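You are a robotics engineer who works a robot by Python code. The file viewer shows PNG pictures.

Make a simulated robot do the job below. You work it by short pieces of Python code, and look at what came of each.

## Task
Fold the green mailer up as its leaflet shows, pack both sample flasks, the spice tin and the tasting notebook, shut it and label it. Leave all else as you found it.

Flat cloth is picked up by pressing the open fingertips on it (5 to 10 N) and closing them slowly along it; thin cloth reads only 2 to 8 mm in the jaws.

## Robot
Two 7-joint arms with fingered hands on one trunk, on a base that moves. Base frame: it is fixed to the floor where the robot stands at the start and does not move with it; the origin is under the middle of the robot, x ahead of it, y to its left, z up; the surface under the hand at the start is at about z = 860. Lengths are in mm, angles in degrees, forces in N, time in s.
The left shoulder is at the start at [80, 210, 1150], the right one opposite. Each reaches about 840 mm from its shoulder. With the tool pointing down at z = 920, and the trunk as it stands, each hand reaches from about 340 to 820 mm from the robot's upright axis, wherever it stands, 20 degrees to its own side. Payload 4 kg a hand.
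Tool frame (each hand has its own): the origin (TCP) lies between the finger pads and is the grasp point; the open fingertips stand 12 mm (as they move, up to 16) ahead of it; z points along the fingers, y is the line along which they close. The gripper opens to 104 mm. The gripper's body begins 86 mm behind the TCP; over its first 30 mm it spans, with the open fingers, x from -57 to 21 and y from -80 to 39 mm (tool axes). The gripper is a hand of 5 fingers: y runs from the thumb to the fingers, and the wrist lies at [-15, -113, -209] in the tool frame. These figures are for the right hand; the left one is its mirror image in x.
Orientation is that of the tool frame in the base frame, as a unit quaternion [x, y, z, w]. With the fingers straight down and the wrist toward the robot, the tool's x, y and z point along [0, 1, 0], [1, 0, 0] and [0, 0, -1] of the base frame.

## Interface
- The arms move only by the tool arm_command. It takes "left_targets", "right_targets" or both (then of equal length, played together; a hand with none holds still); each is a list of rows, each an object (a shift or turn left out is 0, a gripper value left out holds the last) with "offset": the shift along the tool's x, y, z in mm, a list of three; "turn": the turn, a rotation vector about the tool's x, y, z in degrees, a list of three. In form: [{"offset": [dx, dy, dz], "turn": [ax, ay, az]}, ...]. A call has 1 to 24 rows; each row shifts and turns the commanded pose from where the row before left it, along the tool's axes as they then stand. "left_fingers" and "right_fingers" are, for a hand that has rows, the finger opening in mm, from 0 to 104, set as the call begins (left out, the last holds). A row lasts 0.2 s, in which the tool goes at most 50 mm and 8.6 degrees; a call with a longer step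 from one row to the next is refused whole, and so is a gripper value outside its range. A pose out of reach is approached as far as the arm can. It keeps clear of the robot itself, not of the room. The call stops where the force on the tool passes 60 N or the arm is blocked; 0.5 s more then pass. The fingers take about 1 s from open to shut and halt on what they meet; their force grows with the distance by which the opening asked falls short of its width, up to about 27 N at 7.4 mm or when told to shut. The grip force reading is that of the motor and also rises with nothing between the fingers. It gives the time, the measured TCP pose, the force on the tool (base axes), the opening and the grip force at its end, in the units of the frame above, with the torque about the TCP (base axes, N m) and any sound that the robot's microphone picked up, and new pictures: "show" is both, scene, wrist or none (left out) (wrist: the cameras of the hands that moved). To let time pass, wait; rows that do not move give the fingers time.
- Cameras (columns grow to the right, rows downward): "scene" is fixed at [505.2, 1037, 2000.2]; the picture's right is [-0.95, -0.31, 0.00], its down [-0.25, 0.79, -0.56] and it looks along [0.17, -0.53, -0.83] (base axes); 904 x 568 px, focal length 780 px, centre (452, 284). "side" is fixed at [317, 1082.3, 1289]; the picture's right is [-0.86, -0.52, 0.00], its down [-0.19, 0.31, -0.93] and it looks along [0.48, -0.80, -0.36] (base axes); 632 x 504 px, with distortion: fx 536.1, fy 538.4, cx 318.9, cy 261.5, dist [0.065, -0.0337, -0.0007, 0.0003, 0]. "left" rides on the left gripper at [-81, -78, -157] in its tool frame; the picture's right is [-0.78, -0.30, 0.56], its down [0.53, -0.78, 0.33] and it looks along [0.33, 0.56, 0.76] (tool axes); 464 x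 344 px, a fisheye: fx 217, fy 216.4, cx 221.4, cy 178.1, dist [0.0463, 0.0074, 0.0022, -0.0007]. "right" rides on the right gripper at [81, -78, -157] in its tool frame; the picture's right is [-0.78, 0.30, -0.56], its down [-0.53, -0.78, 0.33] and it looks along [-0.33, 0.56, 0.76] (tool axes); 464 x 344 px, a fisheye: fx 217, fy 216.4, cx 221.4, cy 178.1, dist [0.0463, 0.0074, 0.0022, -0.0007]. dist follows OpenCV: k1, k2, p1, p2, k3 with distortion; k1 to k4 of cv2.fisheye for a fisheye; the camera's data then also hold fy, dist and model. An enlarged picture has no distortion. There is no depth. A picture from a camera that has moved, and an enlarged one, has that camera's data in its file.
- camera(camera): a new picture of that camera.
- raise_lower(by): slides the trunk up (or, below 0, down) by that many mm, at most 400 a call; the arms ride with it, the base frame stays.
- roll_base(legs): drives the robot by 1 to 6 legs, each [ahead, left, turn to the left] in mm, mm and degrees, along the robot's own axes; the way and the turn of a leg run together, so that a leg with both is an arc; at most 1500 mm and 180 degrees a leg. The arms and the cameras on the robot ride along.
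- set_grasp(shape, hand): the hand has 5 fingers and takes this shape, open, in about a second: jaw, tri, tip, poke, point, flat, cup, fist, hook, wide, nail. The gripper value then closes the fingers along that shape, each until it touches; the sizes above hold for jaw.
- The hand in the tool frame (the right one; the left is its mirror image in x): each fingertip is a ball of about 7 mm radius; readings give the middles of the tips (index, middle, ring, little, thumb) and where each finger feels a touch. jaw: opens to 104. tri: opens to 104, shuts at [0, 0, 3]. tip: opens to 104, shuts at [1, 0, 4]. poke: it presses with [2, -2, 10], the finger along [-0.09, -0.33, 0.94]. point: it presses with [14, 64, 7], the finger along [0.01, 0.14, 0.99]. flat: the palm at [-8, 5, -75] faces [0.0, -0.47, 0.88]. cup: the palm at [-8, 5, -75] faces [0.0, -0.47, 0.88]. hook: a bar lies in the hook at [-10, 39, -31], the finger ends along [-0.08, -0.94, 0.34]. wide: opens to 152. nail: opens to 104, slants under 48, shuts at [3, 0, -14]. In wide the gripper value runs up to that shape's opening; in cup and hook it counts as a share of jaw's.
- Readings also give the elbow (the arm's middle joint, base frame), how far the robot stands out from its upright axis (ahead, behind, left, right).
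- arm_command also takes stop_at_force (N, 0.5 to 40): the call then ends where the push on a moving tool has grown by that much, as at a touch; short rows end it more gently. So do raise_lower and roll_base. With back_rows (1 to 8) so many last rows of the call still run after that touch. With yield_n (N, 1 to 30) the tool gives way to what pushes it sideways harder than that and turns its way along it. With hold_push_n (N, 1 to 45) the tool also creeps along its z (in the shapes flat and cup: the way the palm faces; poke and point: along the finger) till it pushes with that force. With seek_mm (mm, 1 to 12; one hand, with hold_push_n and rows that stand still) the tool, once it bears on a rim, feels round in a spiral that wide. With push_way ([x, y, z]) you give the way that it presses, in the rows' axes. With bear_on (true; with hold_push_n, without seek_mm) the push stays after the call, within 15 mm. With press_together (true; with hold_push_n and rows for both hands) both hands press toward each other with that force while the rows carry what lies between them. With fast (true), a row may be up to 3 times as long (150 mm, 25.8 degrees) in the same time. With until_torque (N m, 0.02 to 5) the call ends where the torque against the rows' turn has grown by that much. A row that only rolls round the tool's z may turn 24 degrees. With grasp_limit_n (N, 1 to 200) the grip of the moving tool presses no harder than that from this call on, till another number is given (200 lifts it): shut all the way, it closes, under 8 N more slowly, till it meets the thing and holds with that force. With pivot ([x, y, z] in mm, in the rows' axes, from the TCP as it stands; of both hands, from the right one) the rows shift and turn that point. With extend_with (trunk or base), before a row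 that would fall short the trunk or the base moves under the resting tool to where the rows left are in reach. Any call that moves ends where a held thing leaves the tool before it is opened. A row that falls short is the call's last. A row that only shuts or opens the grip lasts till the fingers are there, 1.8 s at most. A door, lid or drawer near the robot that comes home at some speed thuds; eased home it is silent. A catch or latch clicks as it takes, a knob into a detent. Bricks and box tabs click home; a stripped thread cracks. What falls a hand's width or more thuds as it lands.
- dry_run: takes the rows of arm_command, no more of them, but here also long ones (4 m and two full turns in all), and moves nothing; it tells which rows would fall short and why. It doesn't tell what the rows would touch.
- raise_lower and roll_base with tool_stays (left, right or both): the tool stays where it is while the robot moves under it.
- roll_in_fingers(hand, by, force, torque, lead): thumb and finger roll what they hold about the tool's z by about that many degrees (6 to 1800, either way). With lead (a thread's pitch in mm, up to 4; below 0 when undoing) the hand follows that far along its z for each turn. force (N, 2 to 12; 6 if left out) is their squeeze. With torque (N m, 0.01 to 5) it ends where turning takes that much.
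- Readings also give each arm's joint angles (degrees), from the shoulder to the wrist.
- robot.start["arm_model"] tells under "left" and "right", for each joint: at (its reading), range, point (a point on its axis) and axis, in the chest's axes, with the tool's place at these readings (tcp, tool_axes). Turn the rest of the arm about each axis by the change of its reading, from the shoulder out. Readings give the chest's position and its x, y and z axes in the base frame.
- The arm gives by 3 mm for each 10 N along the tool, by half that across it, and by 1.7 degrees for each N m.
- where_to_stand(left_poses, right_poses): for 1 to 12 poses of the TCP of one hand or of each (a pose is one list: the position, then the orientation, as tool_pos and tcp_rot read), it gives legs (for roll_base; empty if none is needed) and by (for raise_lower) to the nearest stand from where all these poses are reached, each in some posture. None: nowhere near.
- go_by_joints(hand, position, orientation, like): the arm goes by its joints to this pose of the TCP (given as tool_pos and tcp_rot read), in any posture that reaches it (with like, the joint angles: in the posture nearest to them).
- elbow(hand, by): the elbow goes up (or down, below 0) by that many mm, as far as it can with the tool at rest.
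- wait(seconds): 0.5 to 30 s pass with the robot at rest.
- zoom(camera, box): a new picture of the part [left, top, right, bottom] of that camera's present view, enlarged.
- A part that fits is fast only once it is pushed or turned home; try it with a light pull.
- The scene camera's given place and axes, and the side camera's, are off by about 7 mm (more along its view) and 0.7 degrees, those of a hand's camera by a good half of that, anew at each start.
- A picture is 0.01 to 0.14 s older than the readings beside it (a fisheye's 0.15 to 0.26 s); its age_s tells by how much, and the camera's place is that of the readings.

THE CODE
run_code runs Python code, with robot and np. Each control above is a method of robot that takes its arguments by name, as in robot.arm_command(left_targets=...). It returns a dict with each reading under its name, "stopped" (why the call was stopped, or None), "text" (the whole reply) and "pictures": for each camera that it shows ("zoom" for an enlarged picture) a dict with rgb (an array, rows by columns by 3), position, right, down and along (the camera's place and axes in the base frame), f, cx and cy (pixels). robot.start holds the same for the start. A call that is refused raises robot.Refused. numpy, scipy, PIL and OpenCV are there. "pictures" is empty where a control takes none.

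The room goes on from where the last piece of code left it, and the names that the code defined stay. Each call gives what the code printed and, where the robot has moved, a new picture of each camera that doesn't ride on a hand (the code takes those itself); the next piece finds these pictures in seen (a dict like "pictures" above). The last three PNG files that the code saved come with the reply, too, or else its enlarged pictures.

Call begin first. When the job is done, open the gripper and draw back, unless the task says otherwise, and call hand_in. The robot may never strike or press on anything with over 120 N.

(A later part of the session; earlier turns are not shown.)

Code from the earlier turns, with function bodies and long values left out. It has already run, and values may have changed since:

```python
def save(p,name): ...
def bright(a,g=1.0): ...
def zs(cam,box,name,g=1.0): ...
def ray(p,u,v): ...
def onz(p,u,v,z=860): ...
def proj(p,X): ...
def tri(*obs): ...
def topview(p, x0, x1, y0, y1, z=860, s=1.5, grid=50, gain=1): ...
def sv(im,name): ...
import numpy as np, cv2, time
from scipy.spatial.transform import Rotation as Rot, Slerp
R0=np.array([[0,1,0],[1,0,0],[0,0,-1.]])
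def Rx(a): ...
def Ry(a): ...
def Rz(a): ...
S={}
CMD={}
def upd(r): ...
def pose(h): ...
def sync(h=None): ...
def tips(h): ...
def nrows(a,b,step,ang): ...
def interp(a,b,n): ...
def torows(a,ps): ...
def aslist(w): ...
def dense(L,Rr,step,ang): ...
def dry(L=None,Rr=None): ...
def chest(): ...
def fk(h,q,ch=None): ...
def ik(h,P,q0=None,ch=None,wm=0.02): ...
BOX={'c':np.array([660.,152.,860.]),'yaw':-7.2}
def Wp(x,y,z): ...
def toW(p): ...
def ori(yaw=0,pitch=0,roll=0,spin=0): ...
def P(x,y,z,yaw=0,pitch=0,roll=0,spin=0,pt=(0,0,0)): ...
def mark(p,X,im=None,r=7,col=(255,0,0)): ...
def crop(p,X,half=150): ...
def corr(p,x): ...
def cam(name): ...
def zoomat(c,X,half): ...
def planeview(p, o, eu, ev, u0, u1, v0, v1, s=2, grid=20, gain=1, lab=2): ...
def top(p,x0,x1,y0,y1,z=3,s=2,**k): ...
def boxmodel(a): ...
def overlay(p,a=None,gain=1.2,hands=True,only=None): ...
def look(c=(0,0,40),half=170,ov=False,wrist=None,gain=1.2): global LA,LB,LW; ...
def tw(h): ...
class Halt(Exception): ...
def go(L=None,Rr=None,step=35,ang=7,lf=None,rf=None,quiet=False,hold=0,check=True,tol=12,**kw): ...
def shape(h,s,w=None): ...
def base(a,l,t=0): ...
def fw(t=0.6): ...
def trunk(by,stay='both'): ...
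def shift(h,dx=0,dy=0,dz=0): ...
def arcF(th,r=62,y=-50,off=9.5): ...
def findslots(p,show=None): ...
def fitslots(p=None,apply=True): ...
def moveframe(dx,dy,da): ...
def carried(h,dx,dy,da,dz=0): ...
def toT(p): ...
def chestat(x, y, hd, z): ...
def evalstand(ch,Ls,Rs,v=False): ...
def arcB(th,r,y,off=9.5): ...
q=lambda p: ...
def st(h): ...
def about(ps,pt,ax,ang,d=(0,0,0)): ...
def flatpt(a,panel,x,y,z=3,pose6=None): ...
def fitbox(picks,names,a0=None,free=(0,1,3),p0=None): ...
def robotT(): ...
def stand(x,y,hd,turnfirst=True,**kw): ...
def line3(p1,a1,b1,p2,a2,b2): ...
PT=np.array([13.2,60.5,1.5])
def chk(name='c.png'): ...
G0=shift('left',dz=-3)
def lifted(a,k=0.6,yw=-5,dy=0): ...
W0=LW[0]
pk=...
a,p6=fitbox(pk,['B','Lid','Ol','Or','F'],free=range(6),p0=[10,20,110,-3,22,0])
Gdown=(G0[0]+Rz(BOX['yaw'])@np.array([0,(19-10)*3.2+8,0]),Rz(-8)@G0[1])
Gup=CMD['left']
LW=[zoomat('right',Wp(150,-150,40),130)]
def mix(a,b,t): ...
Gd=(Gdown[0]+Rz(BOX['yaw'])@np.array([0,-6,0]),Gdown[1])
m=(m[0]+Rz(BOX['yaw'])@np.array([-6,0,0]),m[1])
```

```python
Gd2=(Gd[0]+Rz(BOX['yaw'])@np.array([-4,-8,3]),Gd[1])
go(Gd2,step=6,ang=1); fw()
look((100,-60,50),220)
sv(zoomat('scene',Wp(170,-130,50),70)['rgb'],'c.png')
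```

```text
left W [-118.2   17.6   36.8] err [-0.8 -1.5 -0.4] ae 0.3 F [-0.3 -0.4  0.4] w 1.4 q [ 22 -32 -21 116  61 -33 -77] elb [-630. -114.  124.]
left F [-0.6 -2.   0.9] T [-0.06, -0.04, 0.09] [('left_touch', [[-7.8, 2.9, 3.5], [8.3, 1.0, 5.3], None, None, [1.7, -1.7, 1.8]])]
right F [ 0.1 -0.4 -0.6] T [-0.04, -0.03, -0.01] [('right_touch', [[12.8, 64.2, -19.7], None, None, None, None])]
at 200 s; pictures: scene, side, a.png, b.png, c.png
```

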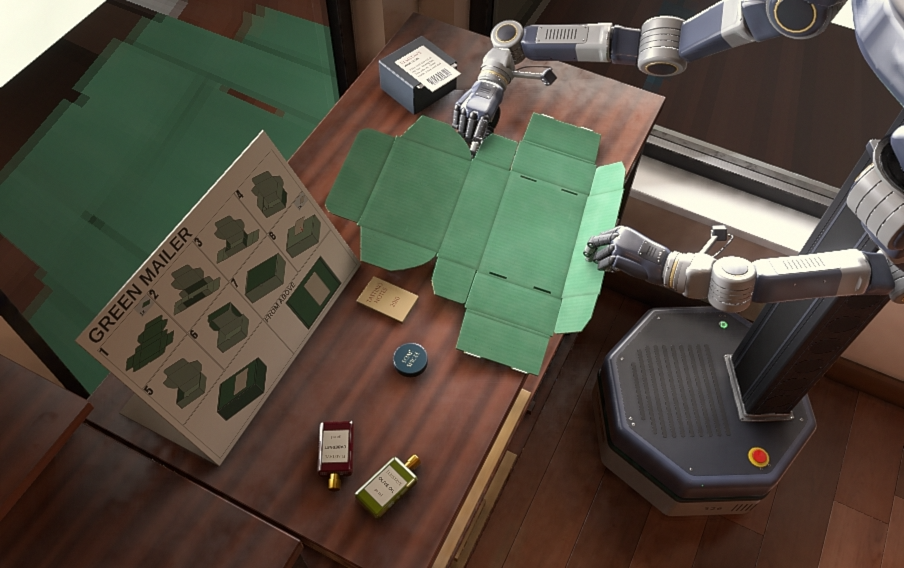

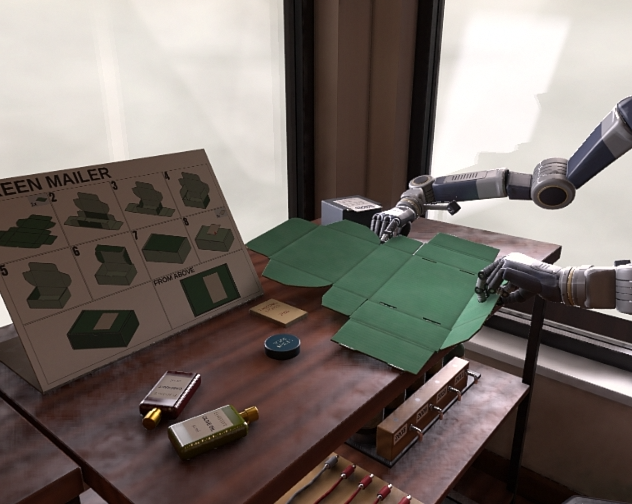

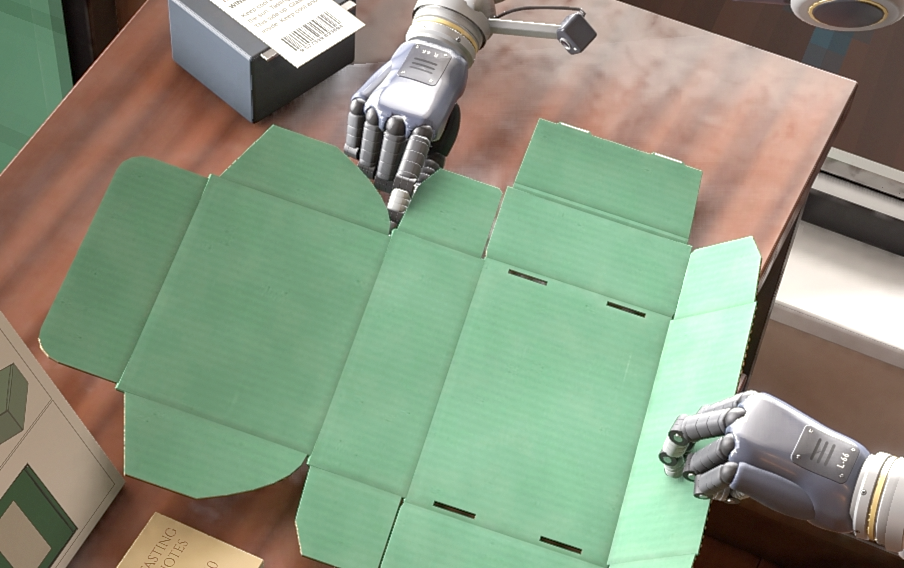

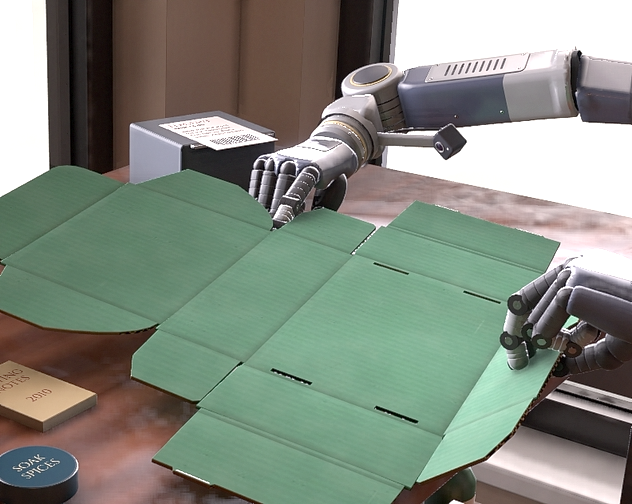

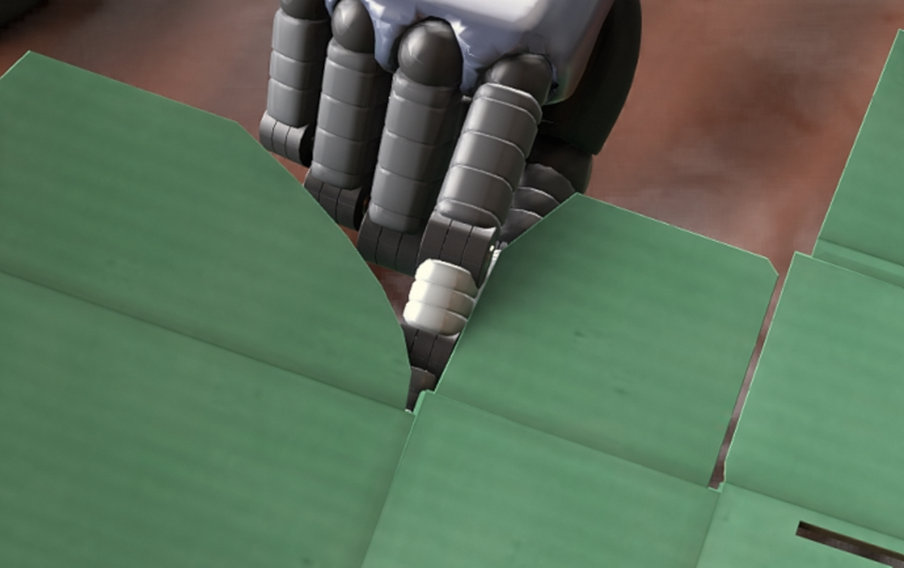

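```python
pk=[(LA,528,276,'base',40.5,-112.2),(LA,626,309,'base',-40.5,-112.2),(LA,454,510,'base',40.5,112.2),(LA,560,545,'base',-40.5,112.2),(LA,539,119,'Ir',71,-273.5),(LA,701,170,'Ir',-71,-273.5),(LA,210,175,'Lid',302,-108),(LA,116,388,'Lid',302,108),(LA,273,125,'Dr',272,-174),
(LB,391,268,'base',40.5,-112.2),(LB,483,297,'base',-40.5,-112.2),(LB,292,376,'base',40.5,112.2),(LB,397,415,'base',-40.5,112.2),(LB,152,459,'Il',71,273.5),(LB,188,170,'Dr',272,-174),(LA,753,237,'Fr',-134,-187.5),(LB,416,201,'Ir',71,-273.5),(LA,391,234,'Lid',153,-108),(LB,273,228,'Lid',153,-108)]
a,p6=fitbox(pk,['B','Lid','Ol','Or','F'],free=range(6),p0=[0,0,15,5,-10,0])
for pan,x,y in[('B',152,-115),('Br',147,-163),('Lid',165,-108),('Dr',180,-150),('Dr',218,-174),('Dl',272,174),('Lid',302,0),('T',371,0),('base',-76,118),('base',-76,-118),('base',76,118),('base',76,-118)]: print(pan,x,y,toW(flatpt(a,pan,x,y,0,p6)))
print(tw('right')[0])
```

```text
{'B': 3.1, 'Lid': -2.9, 'Ol': 2.0, 'Or': -0.0, 'F': 44.1} pose [-0.2 -1.8 18.2  7.7 -8.3 -2.7] res [-0.   0.4  0.3 -0.2  0.8 -0.3  1.1 -0.2 -0.2 -0.5  1.3  1.3  0.7 -1.3  0.   0.6 -0.3  0.3 -0.1  0.3 -1.1  0.1 -0.6  0.5 -0.6 -0.1 -0.1 -0.  -0.2  0.5  0.5
 -0.4 -0.9 -0.4  0.2 -0.9 -1.   0.3]
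B 152 -115 [162.9 -95.3  49.5]
Br 147 -163 [ 164.2 -143.6   50.7]
Lid 165 -108 [174.7 -86.7  51. ]
Dr 180 -150 [ 194.8 -126.3   55.2]
Dr 218 -174 [ 235.1 -145.    62. ]
Dl 272 174 [243.5 207.   53.6]
Lid 302 0 [295.2  38.6  66.2]
T 371 0 [362.8  47.8  76.4]
base -76 118 [-89.8 105.    1.7]
base -76 -118 [ -59.6 -128.8   12.8]
base 76 118 [ 59.3 125.3  23.5]
base 76 -118 [  89.4 -108.5   34.6]
[168.1 -98.7  31.2]
at 200 s; pictures: none, as the robot has not moved
```

```python
moveframe(0,-1.8,7.7)
cp=np.array([12.8,64.2,-19.7]); p,R=CMD['right']; c=p+R@cp; print(toW(c))
R2=ori(82.3,47); c2=c+Rz(BOX['yaw'])@np.array([-5,2,22])
go(None,(c2-R2@cp,R2),step=3,ang=1); fw(); print(tw('right'))
sv(zoomat('scene',Wp(150,-130,60),70)['rgb'],'c.png')
look((100,-60,50),220)
```

```text
box in table frame [-30.1   1.5   0. ] 8.9
[ 153.4 -129.7   50.6]
right W [ 159.2 -157.    11.5] err [ 2.   1.5 -0.8] ae 0.2 F [ 0.3 -1.1  0.6] w 96.0 q [  37   46  -36   29  113  -82 -108] elb [-116. -406.  155.]
left F [0.2 0.9 0.2] T [-0.06, -0.07, 0.17] [('left_touch', [[-9.5, 3.0, 4.4], [8.1, 1.1, 4.3], None, None, [1.3, -2.1, 2.0]])]
right F [ 0.3 -0.2 -0.9] T [-0.02, 0.0, 0.0] [('right_touch', [[14.6, 61.5, -19.7], None, None, None, None])]
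[[ 150.4 -113.8   56.8]
 [ 162.6 -204.9   44.7]
 [ 176.7 -213.2   47.5]
 [ 188.5 -217.5   50.5]
 [ 141.6 -152.8   51.8]]
at 204 s; pictures: scene, side, c.png, a.png, b.png
```

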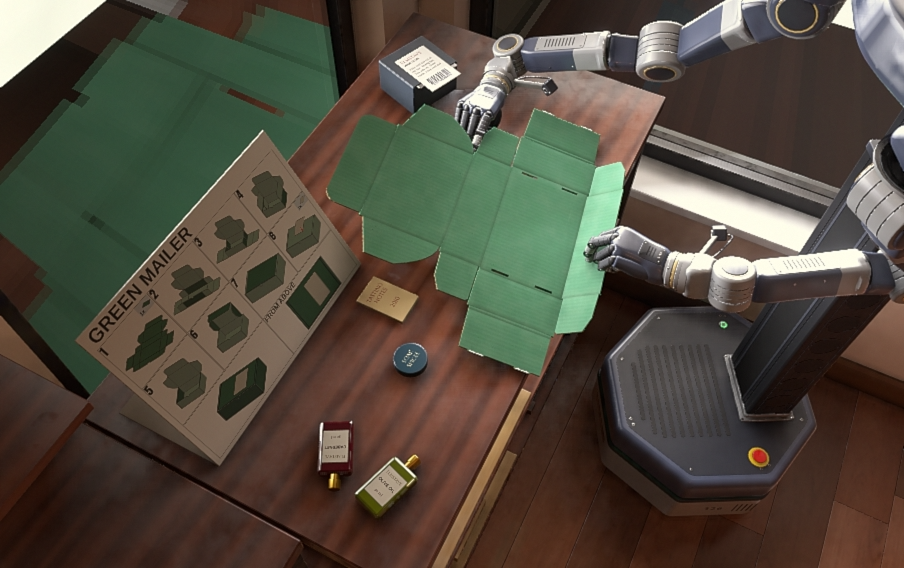

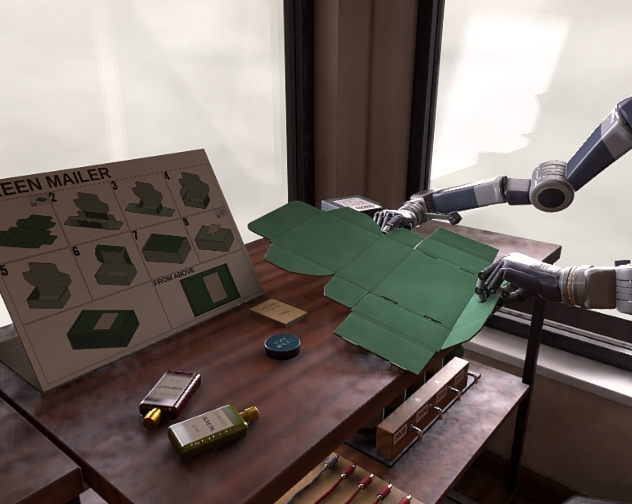

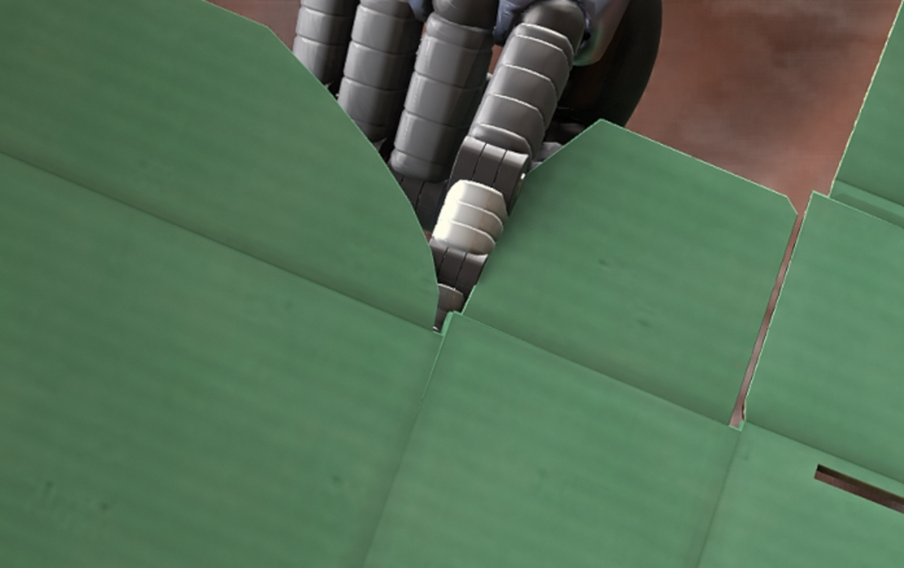

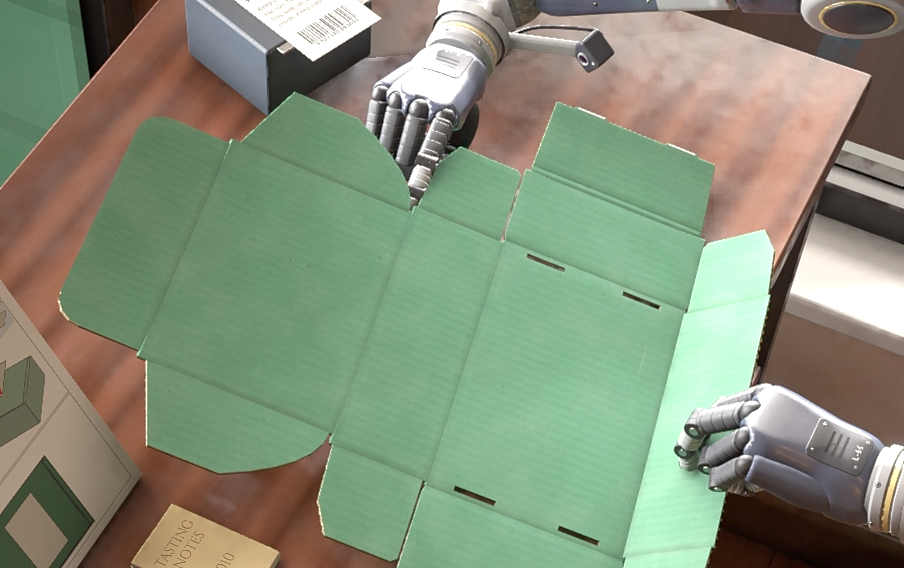

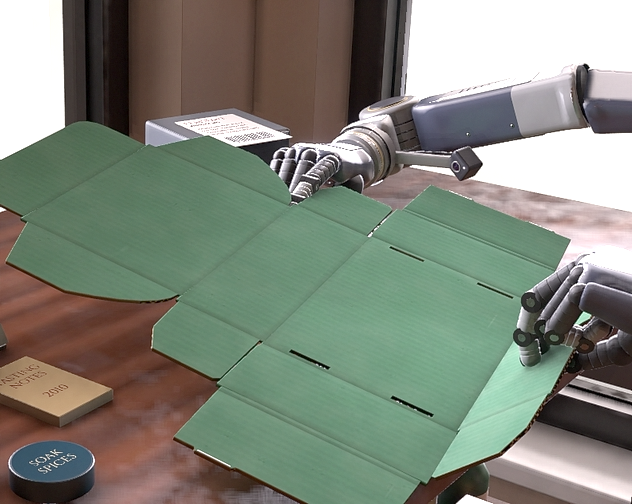

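```python
go((CMD['left'][0],Rz(8)@CMD['left'][1]),ang=1); fw()
go(CMD['left'],lf=10,hold=4,check=False); fw()
look((100,-60,50),220)
sv(zoomat('scene',Wp(150,-130,60),70)['rgb'],'c.png')
```

```text
left W [-114.5   36.    36.9] err [-0.9 -0.4 -0.3] ae 0.3 F [-0.8 -0.2  0.1] w 0.1 q [ 22 -36 -26 116  55 -21 -73] elb [-639. -122.  137.]
left F [-0.1  0.3  0.7] T [-0.06, -0.07, 0.03] [('left_touch', [[-9.8, 1.2, 3.9], [9.2, 1.2, 4.7], None, None, [1.7, -1.8, 2.3]])]
right F [ 0.6  0.2 -0.6] T [-0.01, 0.05, 0.0] [('right_touch', [[13.8, 62.2, -19.2], None, None, None, None])]
left W [-114.4   36.1   36.6] err [-0.9 -0.3 -0.6] ae 0.3 F [-0.5 -0.3 -0.4] w 9.1 q [ 22 -36 -26 116  55 -21 -73] elb [-637. -123.  140.]
left F [0.  0.2 0.3] T [0.02, -0.0, -0.01] []
right F [-0.1  0.6  0.2] T [-0.02, 0.0, -0.02] [('right_touch', [[13.4, 61.8, -18.3], None, None, None, None])]
at 209 s; pictures: scene, side, a.png, b.png, c.png
```

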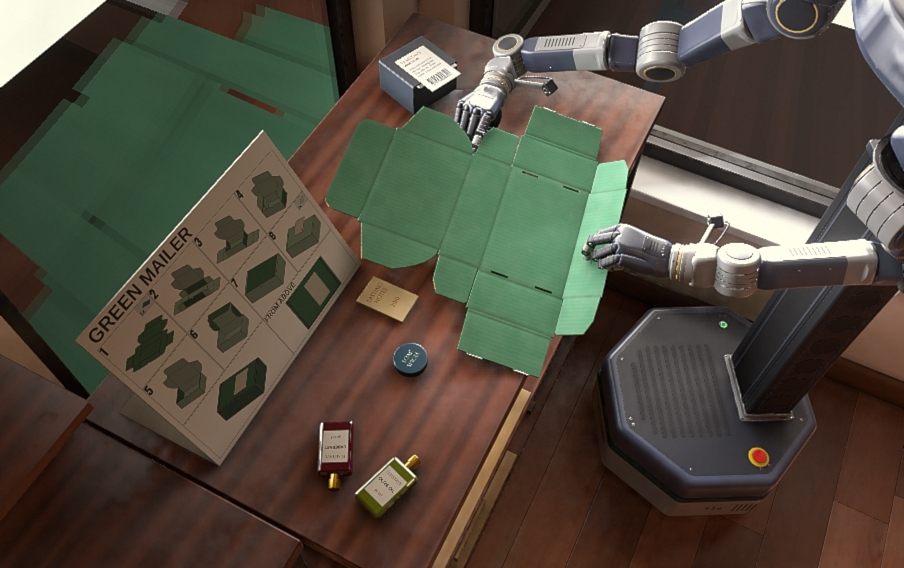

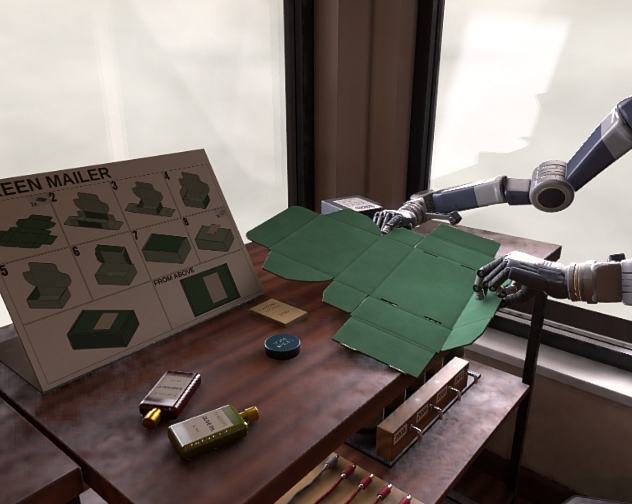

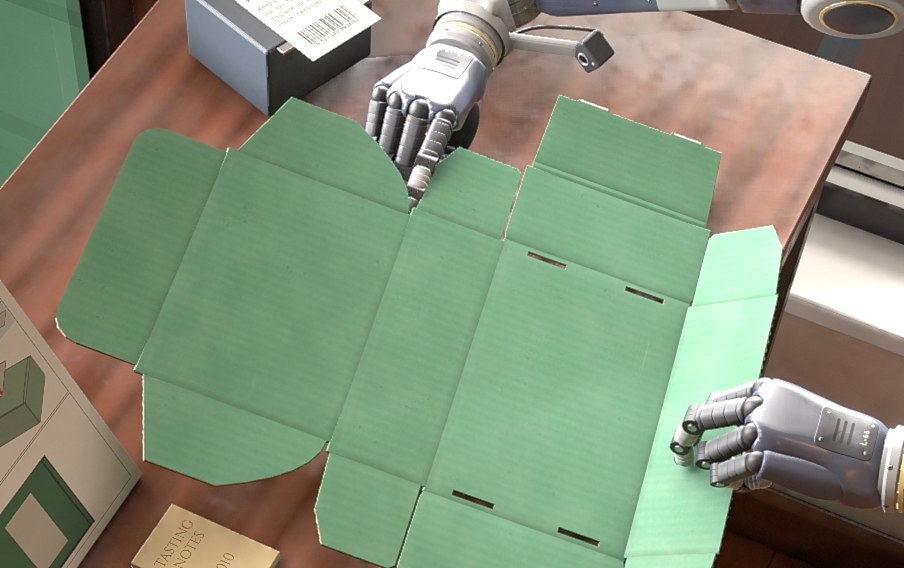

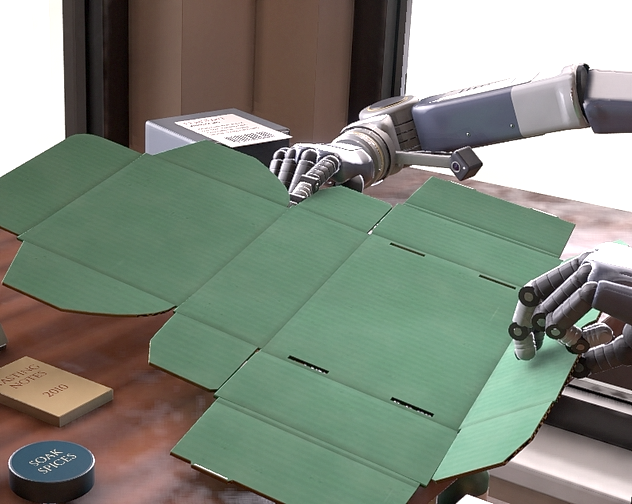

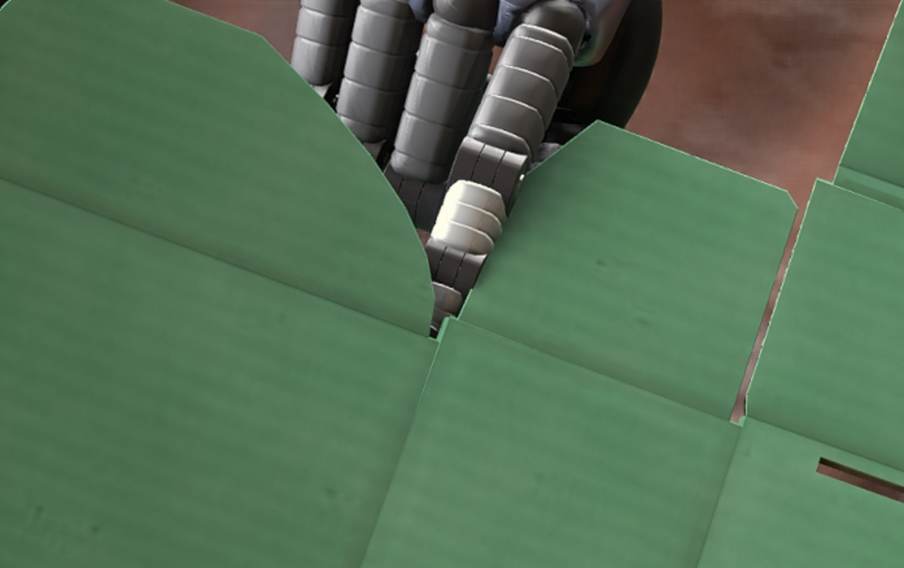

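```python
go(CMD['left'],lf=32,hold=3,check=False,quiet=True)
go((CMD['left'][0]-CMD['left'][1][:,2]*60,CMD['left'][1]),step=10)
go([P(-130,45,140,-15,25),P(-70,30,150,-45,10)])
shape('left','jaw',104)
go(P(-15,0,75,-82,1.5)); fw()
look((60,-30,50),220)
```

```text
left W [-153.6   38.1   83.8] err [-1.6 -0.4  0.6] ae 0.3 F [-0.4 -0.4 -0.1] w 31.0 q [ 18 -44 -22 129  50 -24 -68] elb [-672. -137.  172.]
left W [-70.6  28.8 149.8] err [-0.6 -1.2 -0.2] ae 0.5 F [-0.1  0.2 -0.5] w 31.0 q [ 24  35 -40 110  53 -91 -22] elb [-423.  151.  118.]
left jaw [[-5.7, 59.6, 3.0], [11.4, 58.2, 3.4], [28.5, 59.7, 0.2], [43.0, 57.5, -19.2], [-0.3, -59.2, 2.5]] 102.0
left W [-16.8  -1.   75.1] err [-1.8 -1.   0.1] ae 0.1 F [0.1 0.4 0.6] w 102.0 q [ 10  50 -44  72  69 -91 -60] elb [-344.  159.  168.]
left F [-0.3 -0.7  0.5] T [-0.0, -0.01, 0.04] []
right F [-0.1  0.6 -1.4] T [-0.01, 0.0, 0.02] [('right_touch', [[10.5, 66.9, -9.9], None, None, None, None])]
at 221 s; pictures: scene, side, a.png, b.png
```

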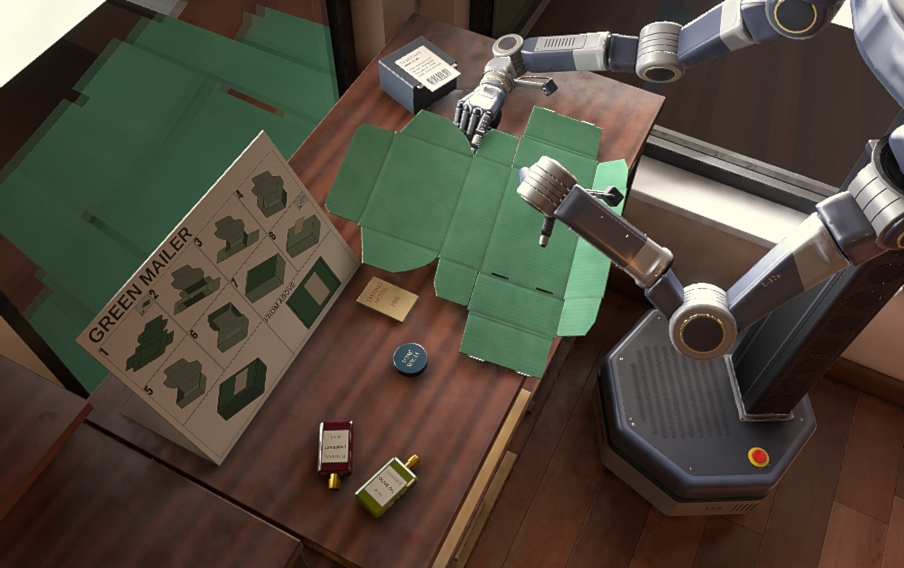

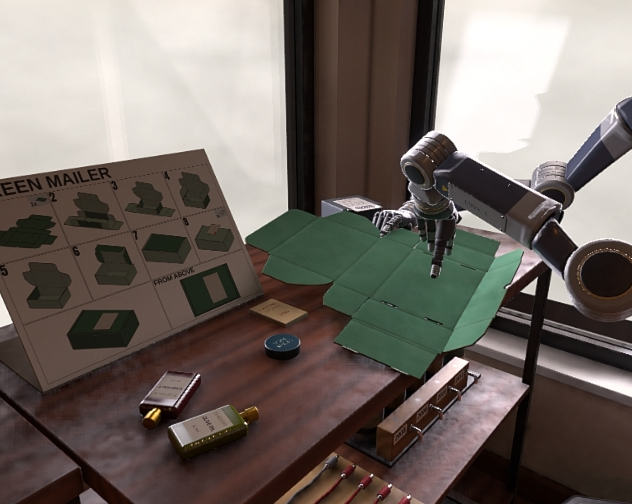

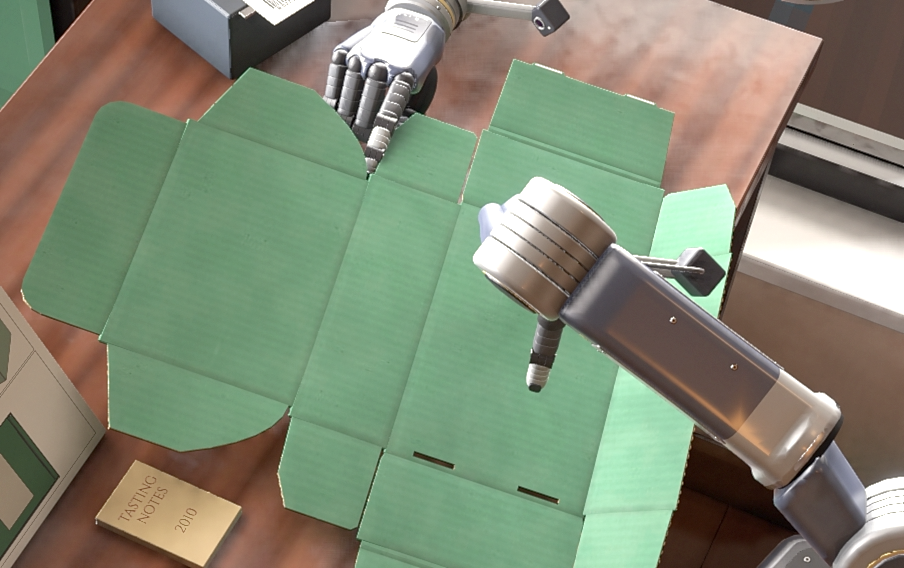

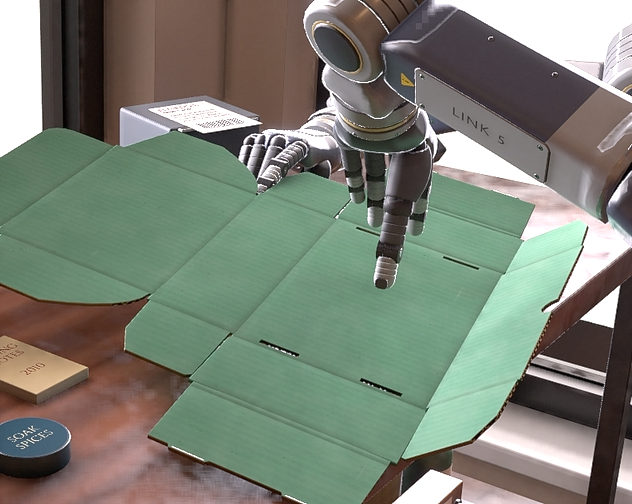

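```python
Rc=CMD['right']; Rn=shift('right',1,10,0); Rn2=shift('right',2,24,-2)
go([P(-15,0,50,-98,1.5),P(-15,0,42,-98,1.5),P(-15,0,35,-98,1.5),P(-15,0,29,-98,1.5),P(-15,0,25,-98,1.5),P(-15,0,24,-98,1.5)],[Rc,Rc,shift('right',0,3,0),shift('right',0,6,0),Rn,Rn2],step=8,ang=6); fw()
look((60,-30,50),220)
sv(zoomat('scene',Wp(150,-130,60),70)['rgb'],'c.png')
```

```text
left W [-16.9  -1.6  25.6] err [-1.9 -1.6  1.6] ae 0.4 F [-2.3  2.7  6.2] w 100.9 q [  7  52 -47  58  74 -92 -80] elb [-328.  154.  176.]
right W [ 162.1 -135.5    8.9] err [ 3.  -1.  -1.4] ae 0.5 F [ 4.  -3.4 -1.8] w 96.0 q [  34   46  -35   28  113  -80 -108] elb [-115. -395.  153.]
left F [-2.4  3.1  7.4] T [0.2, -0.1, 0.16] [('left_touch', [None, [15.6, 61.8, 11.2], None, None, [3.4, -63.3, 6.6]])]
right F [ 4.9 -3.  -1.4] T [0.09, 0.23, -0.07] [('right_touch', [[12.9, 68.3, -3.7], None, None, None, None])]
at 227 s; pictures: scene, side, a.png, b.png, c.png
```

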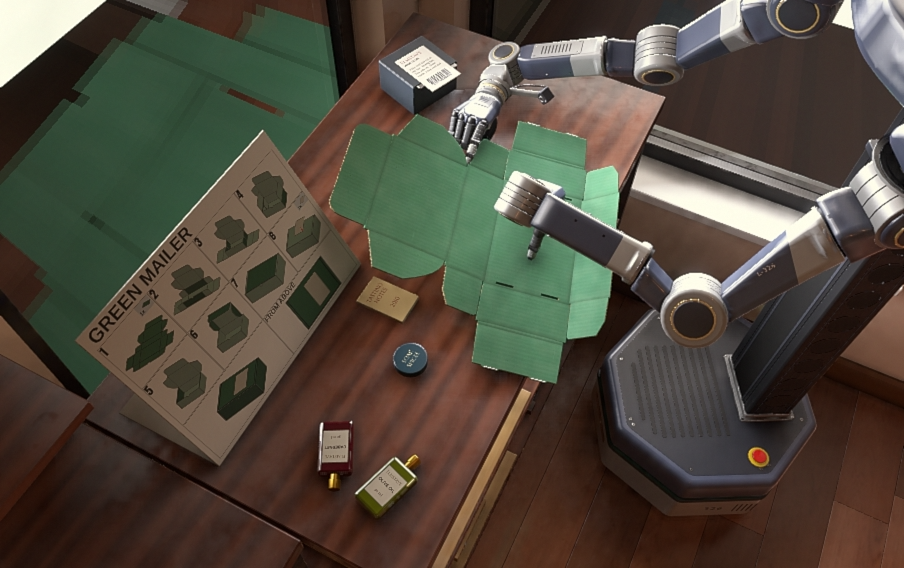

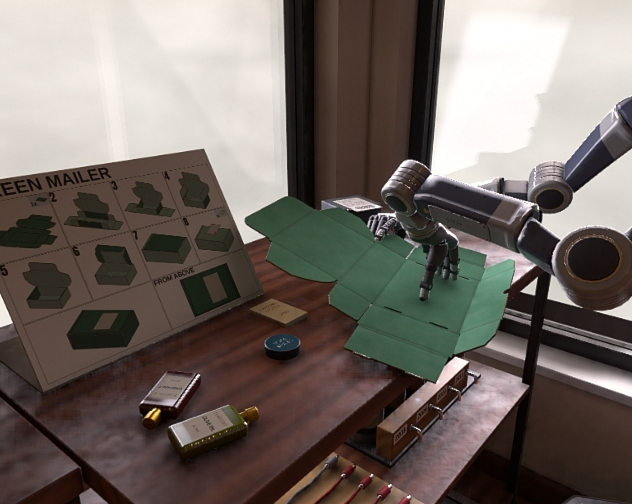

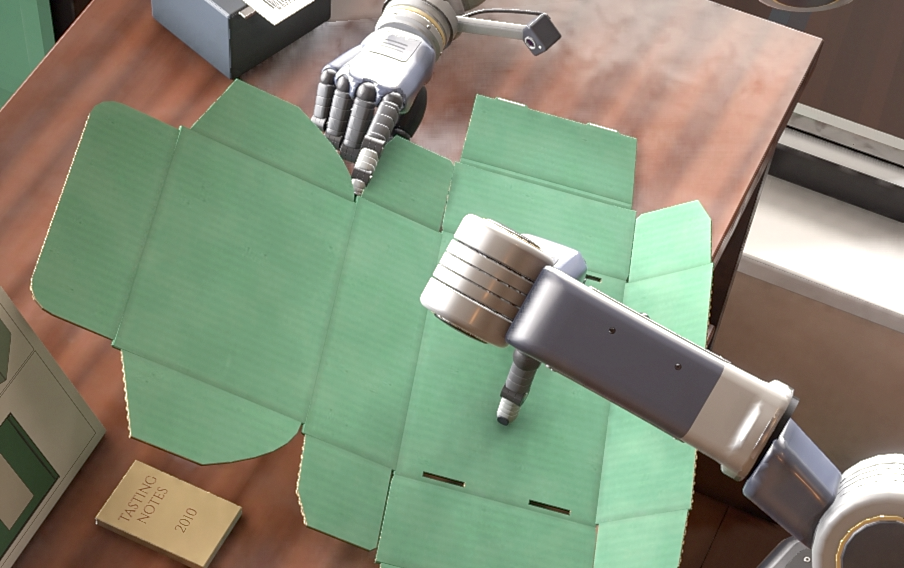

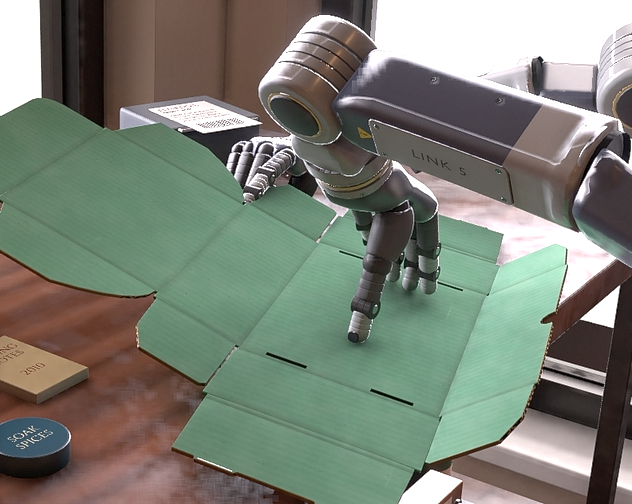

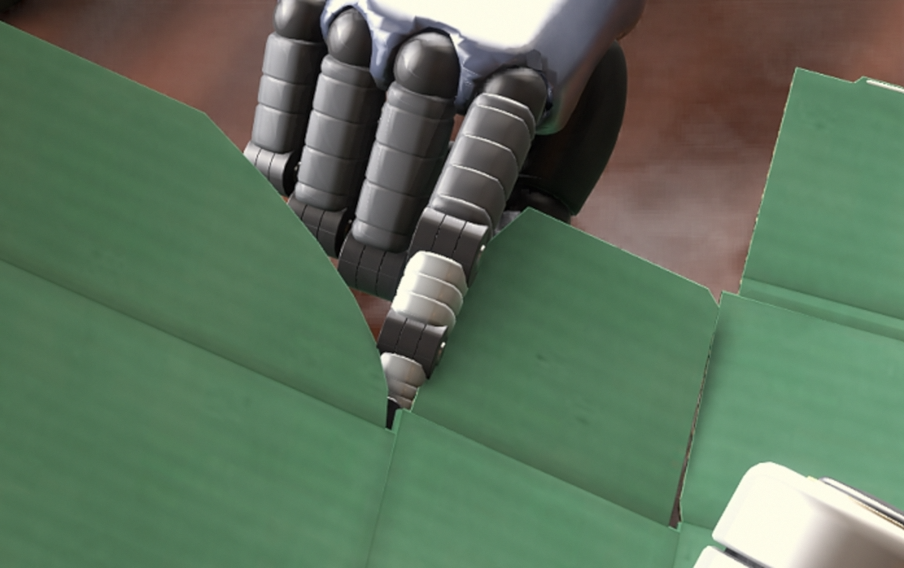

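```python
pk=[(LA,443,479,'base',40.5,112.2),(LA,549,507,'base',-40.5,112.2),(LA,477,95,'Ir',71,-273.5),(LA,636,138,'Ir',-71,-273.5),(LA,179,127,'Lid',302,-108),(LA,113,346,'Lid',302,108),(LA,235,80,'Dr',272,-174),(LA,130,437,'Dl',272,174),(LA,203,464,'Dl',218,174),(LA,398,136,'Br',134,-187.5),(LA,699,200,'Fr',-134,-187.5),(LA,356,202,'Lid',153,-108),(LA,302,425,'Lid',153,108),
(LB,287,360,'base',40.5,112.2),(LB,391,397,'base',-40.5,112.2),(LB,171,449,'Il',71,273.5),(LB,156,123,'Dr',272,-174),(LB,106,129,'Lid',302,-108),(LB,156,293,'Lid',153,108),(LB,445,283,'base',-40.5,-112.2),(LB,557,244,'Fr',-134,-187.5),(LB,137,346,'Bl',134,187.5)]
a,p6=fitbox(pk,['B','Lid','Ol','Or','F','Br'],a0={'B':20,'F':44},free=range(6),p0=[0,0,15,5,-10,0])
def toflat(X,a,panel,p6):
    q=toW(X); q=(q-p6[:3])@Rot.from_euler('ZYX',p6[3:],degrees=True).as_matrix()
    return (np.linalg.inv(boxmodel(a)[1][panel])@np.r_[q,1])[:3]
for pan,x,y in[('B',152,-115),('base',-76,118),('base',-76,-118),('base',76,118),('base',76,-118)]: print(pan,x,y,toW(flatpt(a,pan,x,y,0,p6)),toT(flatpt(a,pan,x,y,0,p6)))
print([toflat(t,a,'Lid',p6) for t in tips('right')])
print([toflat(t,a,'base',p6) for t in tips('left')])
```

```text
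{'B': 13.4, 'Lid': -0.2, 'Ol': 0.1, 'Or': 0.0, 'F': 40.9, 'Br': 5.1} pose [ -3.5  14.4  16.4   5.8 -10.   -0.7] res [ 0.8  0.3  1.   0.  -0.9 -0.3  0.8  0.3  1.4 -1.6 -0.6 -0.  -0.5  0.2 -0.5  0.5 -1.2  1.5 -1.5 -1.2  0.9  0.1 -0.7  0.1  1.2 -0.8 -1.   0.3  0.4 -0.4 -0.2
 -0.   2.   2.  -1.  -1.1  0.  -0.9 -0.6  1.  -0.4 -0.2  0.6  0.4]
B 152 -115 [152.  -85.2  61.1] [133.2 -59.3  61.1]
base -76 118 [-89.6 124.3   1.7] [-137.8  110.4    1.7]
base -76 -118 [ -66.4 -110.6    4.6] [ -78.6 -118.     4.6]
base 76 118 [ 59.3 139.3  28.1] [  7.  148.3  28.1]
base 76 -118 [ 82.6 -95.5  31. ] [ 66.2 -80.2  31. ]
[array([ 150.9, -119.7,   -7.1]), array([ 147.2, -212.6,  -20.2]), array([ 160.4, -222.4,  -22.9]), array([ 171.8, -227.9,  -24.7]), array([ 136.5, -159.4,   -6.6])]
[array([-32.4, -71.3,  12.8]), array([-16.7, -75. ,   9. ]), array([  0.8, -79.4,   9.7]), array([ 18.6, -80.5,  26.1]), array([ 1.7, 42.6,  6.8])]
at 227 s; pictures: none, as the robot has not moved
```

```python
go(P(-15,0,9,-98,1.5),shift('right',0,2,0),step=2.5); fw()
moveframe(-2,14.4,5.8)
look((60,-30,50),220)
sv(zoomat('scene',Wp(150,-130,60),70)['rgb'],'c.png')
```

```text
left W [-13.   -0.4  16.7] err [ 2.  -0.4  7.7] ae 0.7 F [ 1.1  1.6 15.9] w 93.4 q [  6  52 -47  57  73 -91 -82] elb [-331.  151.  175.]
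right W [ 160.  -131.8    7.7] err [ 0.9  0.7 -2.6] ae 0.3 F [ 0.2 -1.2 -5.5] w 0.0 q [  34   46  -35   29  113  -79 -108] elb [-119. -393.  150.]
left F [ 0.9  1.8 14.7] T [-0.09, -0.2, 0.23] [('left_touch', [None, [15.4, 62.9, 11.2], None, None, [4.0, -64.2, 6.7]])]
right F [-2.3 -1.8 -6.3] T [-0.2, -0.16, 0.1] [('right_touch', [[13.2, 68.1, -7.3], None, None, None, [22.5, 35.1, -30.8]])]
box in table frame [-34.3  15.4   0. ] 14.7
at 234 s; pictures: scene, side, a.png, b.png, c.png
```

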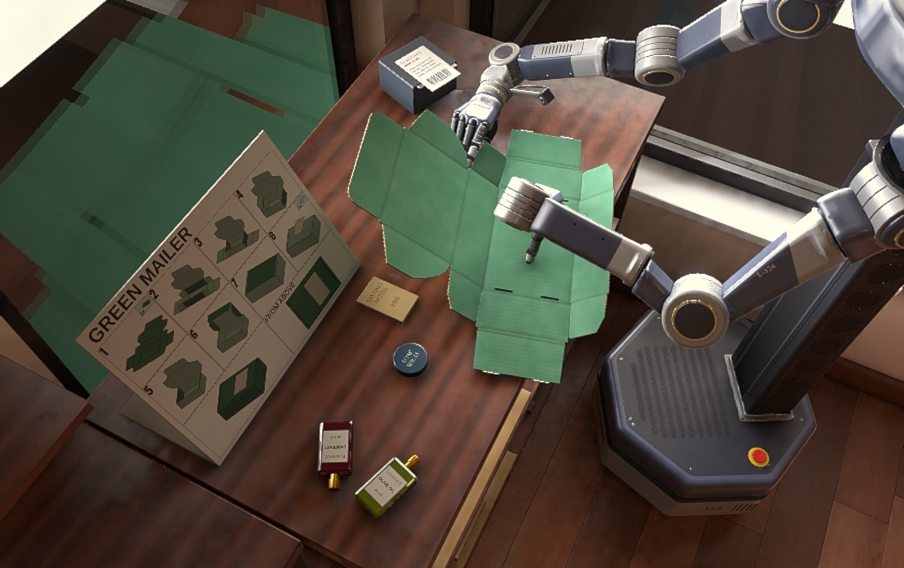

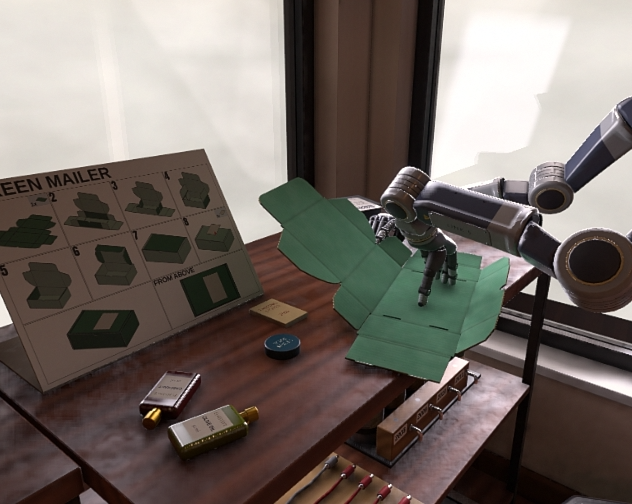

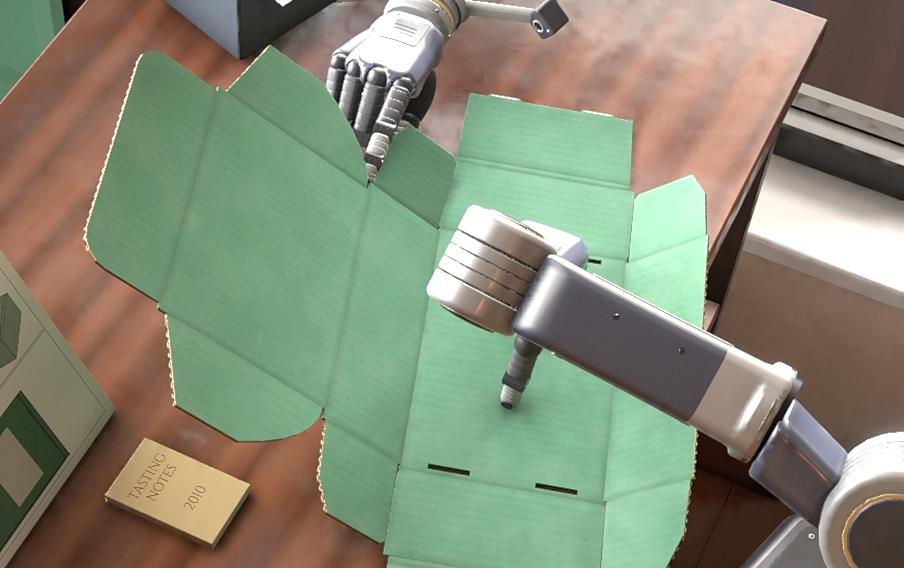

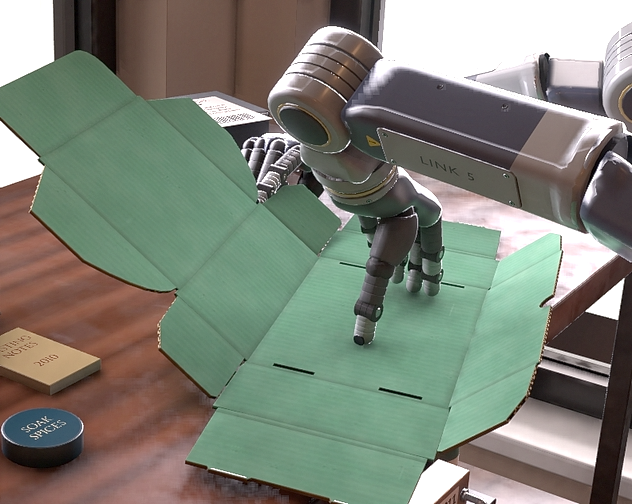

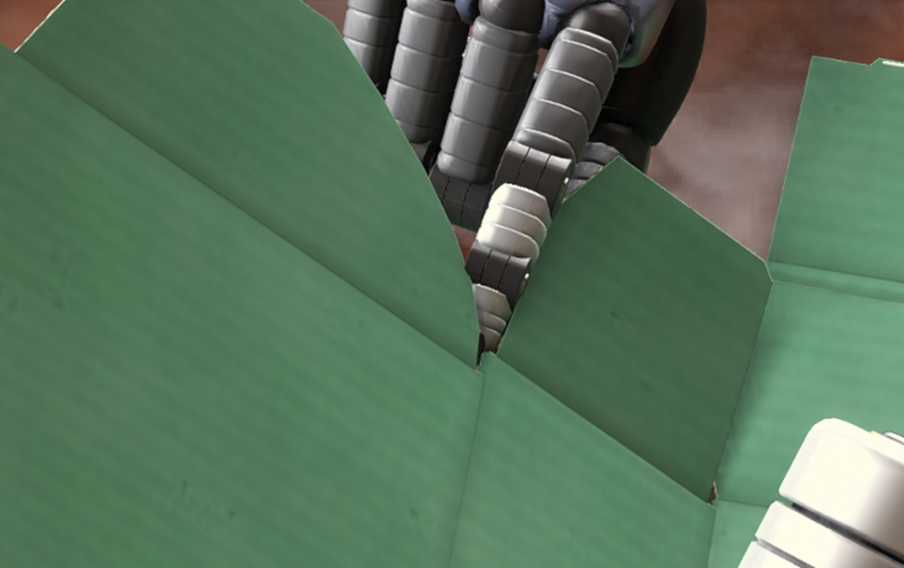

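```python
pk=[(LA,449,470,'base',40.5,112.2),(LA,556,489,'base',-40.5,112.2),(LA,470,93,'Ir',71,-273.5),(LA,633,120,'Ir',-71,-273.5),(LA,218,88,'Lid',302,-108),(LA,157,307,'Lid',302,108),(LA,270,46,'Dr',272,-174),(LA,175,406,'Dl',272,174),(LA,236,441,'Dl',218,174),(LA,411,125,'Br',134,-187.5),(LA,695,175,'Fr',-134,-187.5),(LA,369,188,'Lid',153,-108),(LA,323,409,'Lid',153,108),
(LB,294,368,'base',40.5,112.2),(LB,400,393,'base',-40.5,112.2),(LB,185,462,'Il',71,273.5),(LB,189,98,'Dr',272,-174),(LB,138,96,'Lid',302,-108),(LB,176,290,'Lid',153,108),(LB,559,234,'Fr',-134,-187.5),(LB,158,347,'Bl',134,187.5),(LB,30,211,'Dl',272,174)]
a,p6=fitbox(pk,['B','Lid','Ol','Or','F','Br'],a0={'B':35,'F':44},free=range(6),p0=[0,0,5,3,-3,0])
for pan,x,y in[('B',152,-115),('base',-76,118),('base',-76,-118),('base',76,118),('base',76,-118)]: print(pan,x,y,toW(flatpt(a,pan,x,y,0,p6)),toT(flatpt(a,pan,x,y,0,p6)))
print([toflat(t,a,'Lid',p6) for t in tips('right')])
print([toflat(t,a,'base',p6) for t in tips('left')])
```

```text
{'B': 36.2, 'Lid': -0.3, 'Ol': 0.6, 'Or': -0.0, 'F': 36.8, 'Br': 9.2} pose [ 0.1  1.7  6.9  1.  -2.6 -0.2] res [ 0.1 -0.2  0.8 -0.8  0.7  0.6  1.5 -0.1  1.2 -2.   0.9  0.6 -2.8  0.4 -1.2 -0.3  0.1  0.8 -0.8 -1.5  2.5  1.1 -0.1  0.5  0.8  0.  -0.5  1.1  0.1 -0.6 -0.8
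 -0.1 -1.5  1.6  2.1 -1.4  1.3 -0.6 -3.7  0.1  0.8  0.8 -1.1 -0. ]
B 152 -115 [ 138.2 -110.7   58.5] [127.5 -56.7  58.5]
base -76 118 [-77.8 118.4   3. ] [-139.5  110.2    3. ]
base -76 -118 [ -73.8 -117.6    4. ] [ -75.9 -117.     4. ]
base 76 118 [ 74.1 121.    9.8] [  6.7 151.2   9.8]
base 76 -118 [  78.1 -114.9   10.8] [ 70.3 -76.   10.8]
[array([ 152.5, -120.6,   -6.2]), array([ 144.9, -213.1,  -16.4]), array([ 156.9, -223. ,  -22.2]), array([ 167.6, -228.6,  -26.8]), array([ 138. , -159.6,   -1.5])]
[array([-32.4, -71.3,   9.6]), array([-15.5, -76.1,   8.6]), array([  0.8, -79.8,  11.3]), array([ 16.1, -80.9,  30.1]), array([ 2.6, 41.7,  7.4])]
at 234 s; pictures: none, as the robot has not moved
```

```python
moveframe(0,1.7,1.0)
PT=np.array(S['right_fingertips'][0]); print(PT,tw('right')[0], toW(CMD['right'][0]+CMD['right'][1]@PT))
def ypr(R):
    M=Rz(BOX['yaw']).T@R@R0.T; e=Rot.from_matrix(M).as_euler('ZYX',degrees=True); return e*[1,-1,1]
print(ypr(CMD['right'][1]))
path=[P(*arcB(t,77,-119,7),yw,47-(t-40)*0.15,pt=PT) for t,yw in((48,77),(56,80),(64,83),(72,86))]
print(dry(None,path))
go(None,path,step=4,ang=1.5); fw()
look((60,-30,70),220)
sv(zoomat('scene',Wp(110,-130,70),70)['rgb'],'c.png')
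```

```text
box in table frame [-34.7  17.    0. ] 15.7
[13.6 63.1 -0.1] [ 140.5 -120.4   54. ] [ 140.2 -121.7   56.5]
[75.5 47.   0. ]
every row is in reach
right fingertips at the last pose, as now bent (base frame): [[736.0, 79.0, 932.0], [767.0, -9.0, 927.0], [782.0, -14.0, 929.0], [795.0, -15.0, 933.0], [735.0, 38.0, 929.0]]
right W [ 118.7 -168.3   29.2] err [ 1.4 -1.8 -0.9] ae 0.7 F [ 3.1 -3.7 -3.4] w 0.0 q [  35   49  -38   32  109  -87 -104] elb [-109. -403.  164.]
left F [-1.1  3.6 13. ] T [-0.05, -0.07, 0.05] [('left_touch', [None, [14.6, 62.2, 10.7], None, None, [-1.7, -64.0, 8.5]])]
right F [ 3.  -2.6 -4. ] T [0.07, 0.03, -0.18] [('right_touch', [[17.4, 67.6, -0.3], None, None, None, None])]
at 243 s; pictures: scene, side, a.png, b.png, c.png
```

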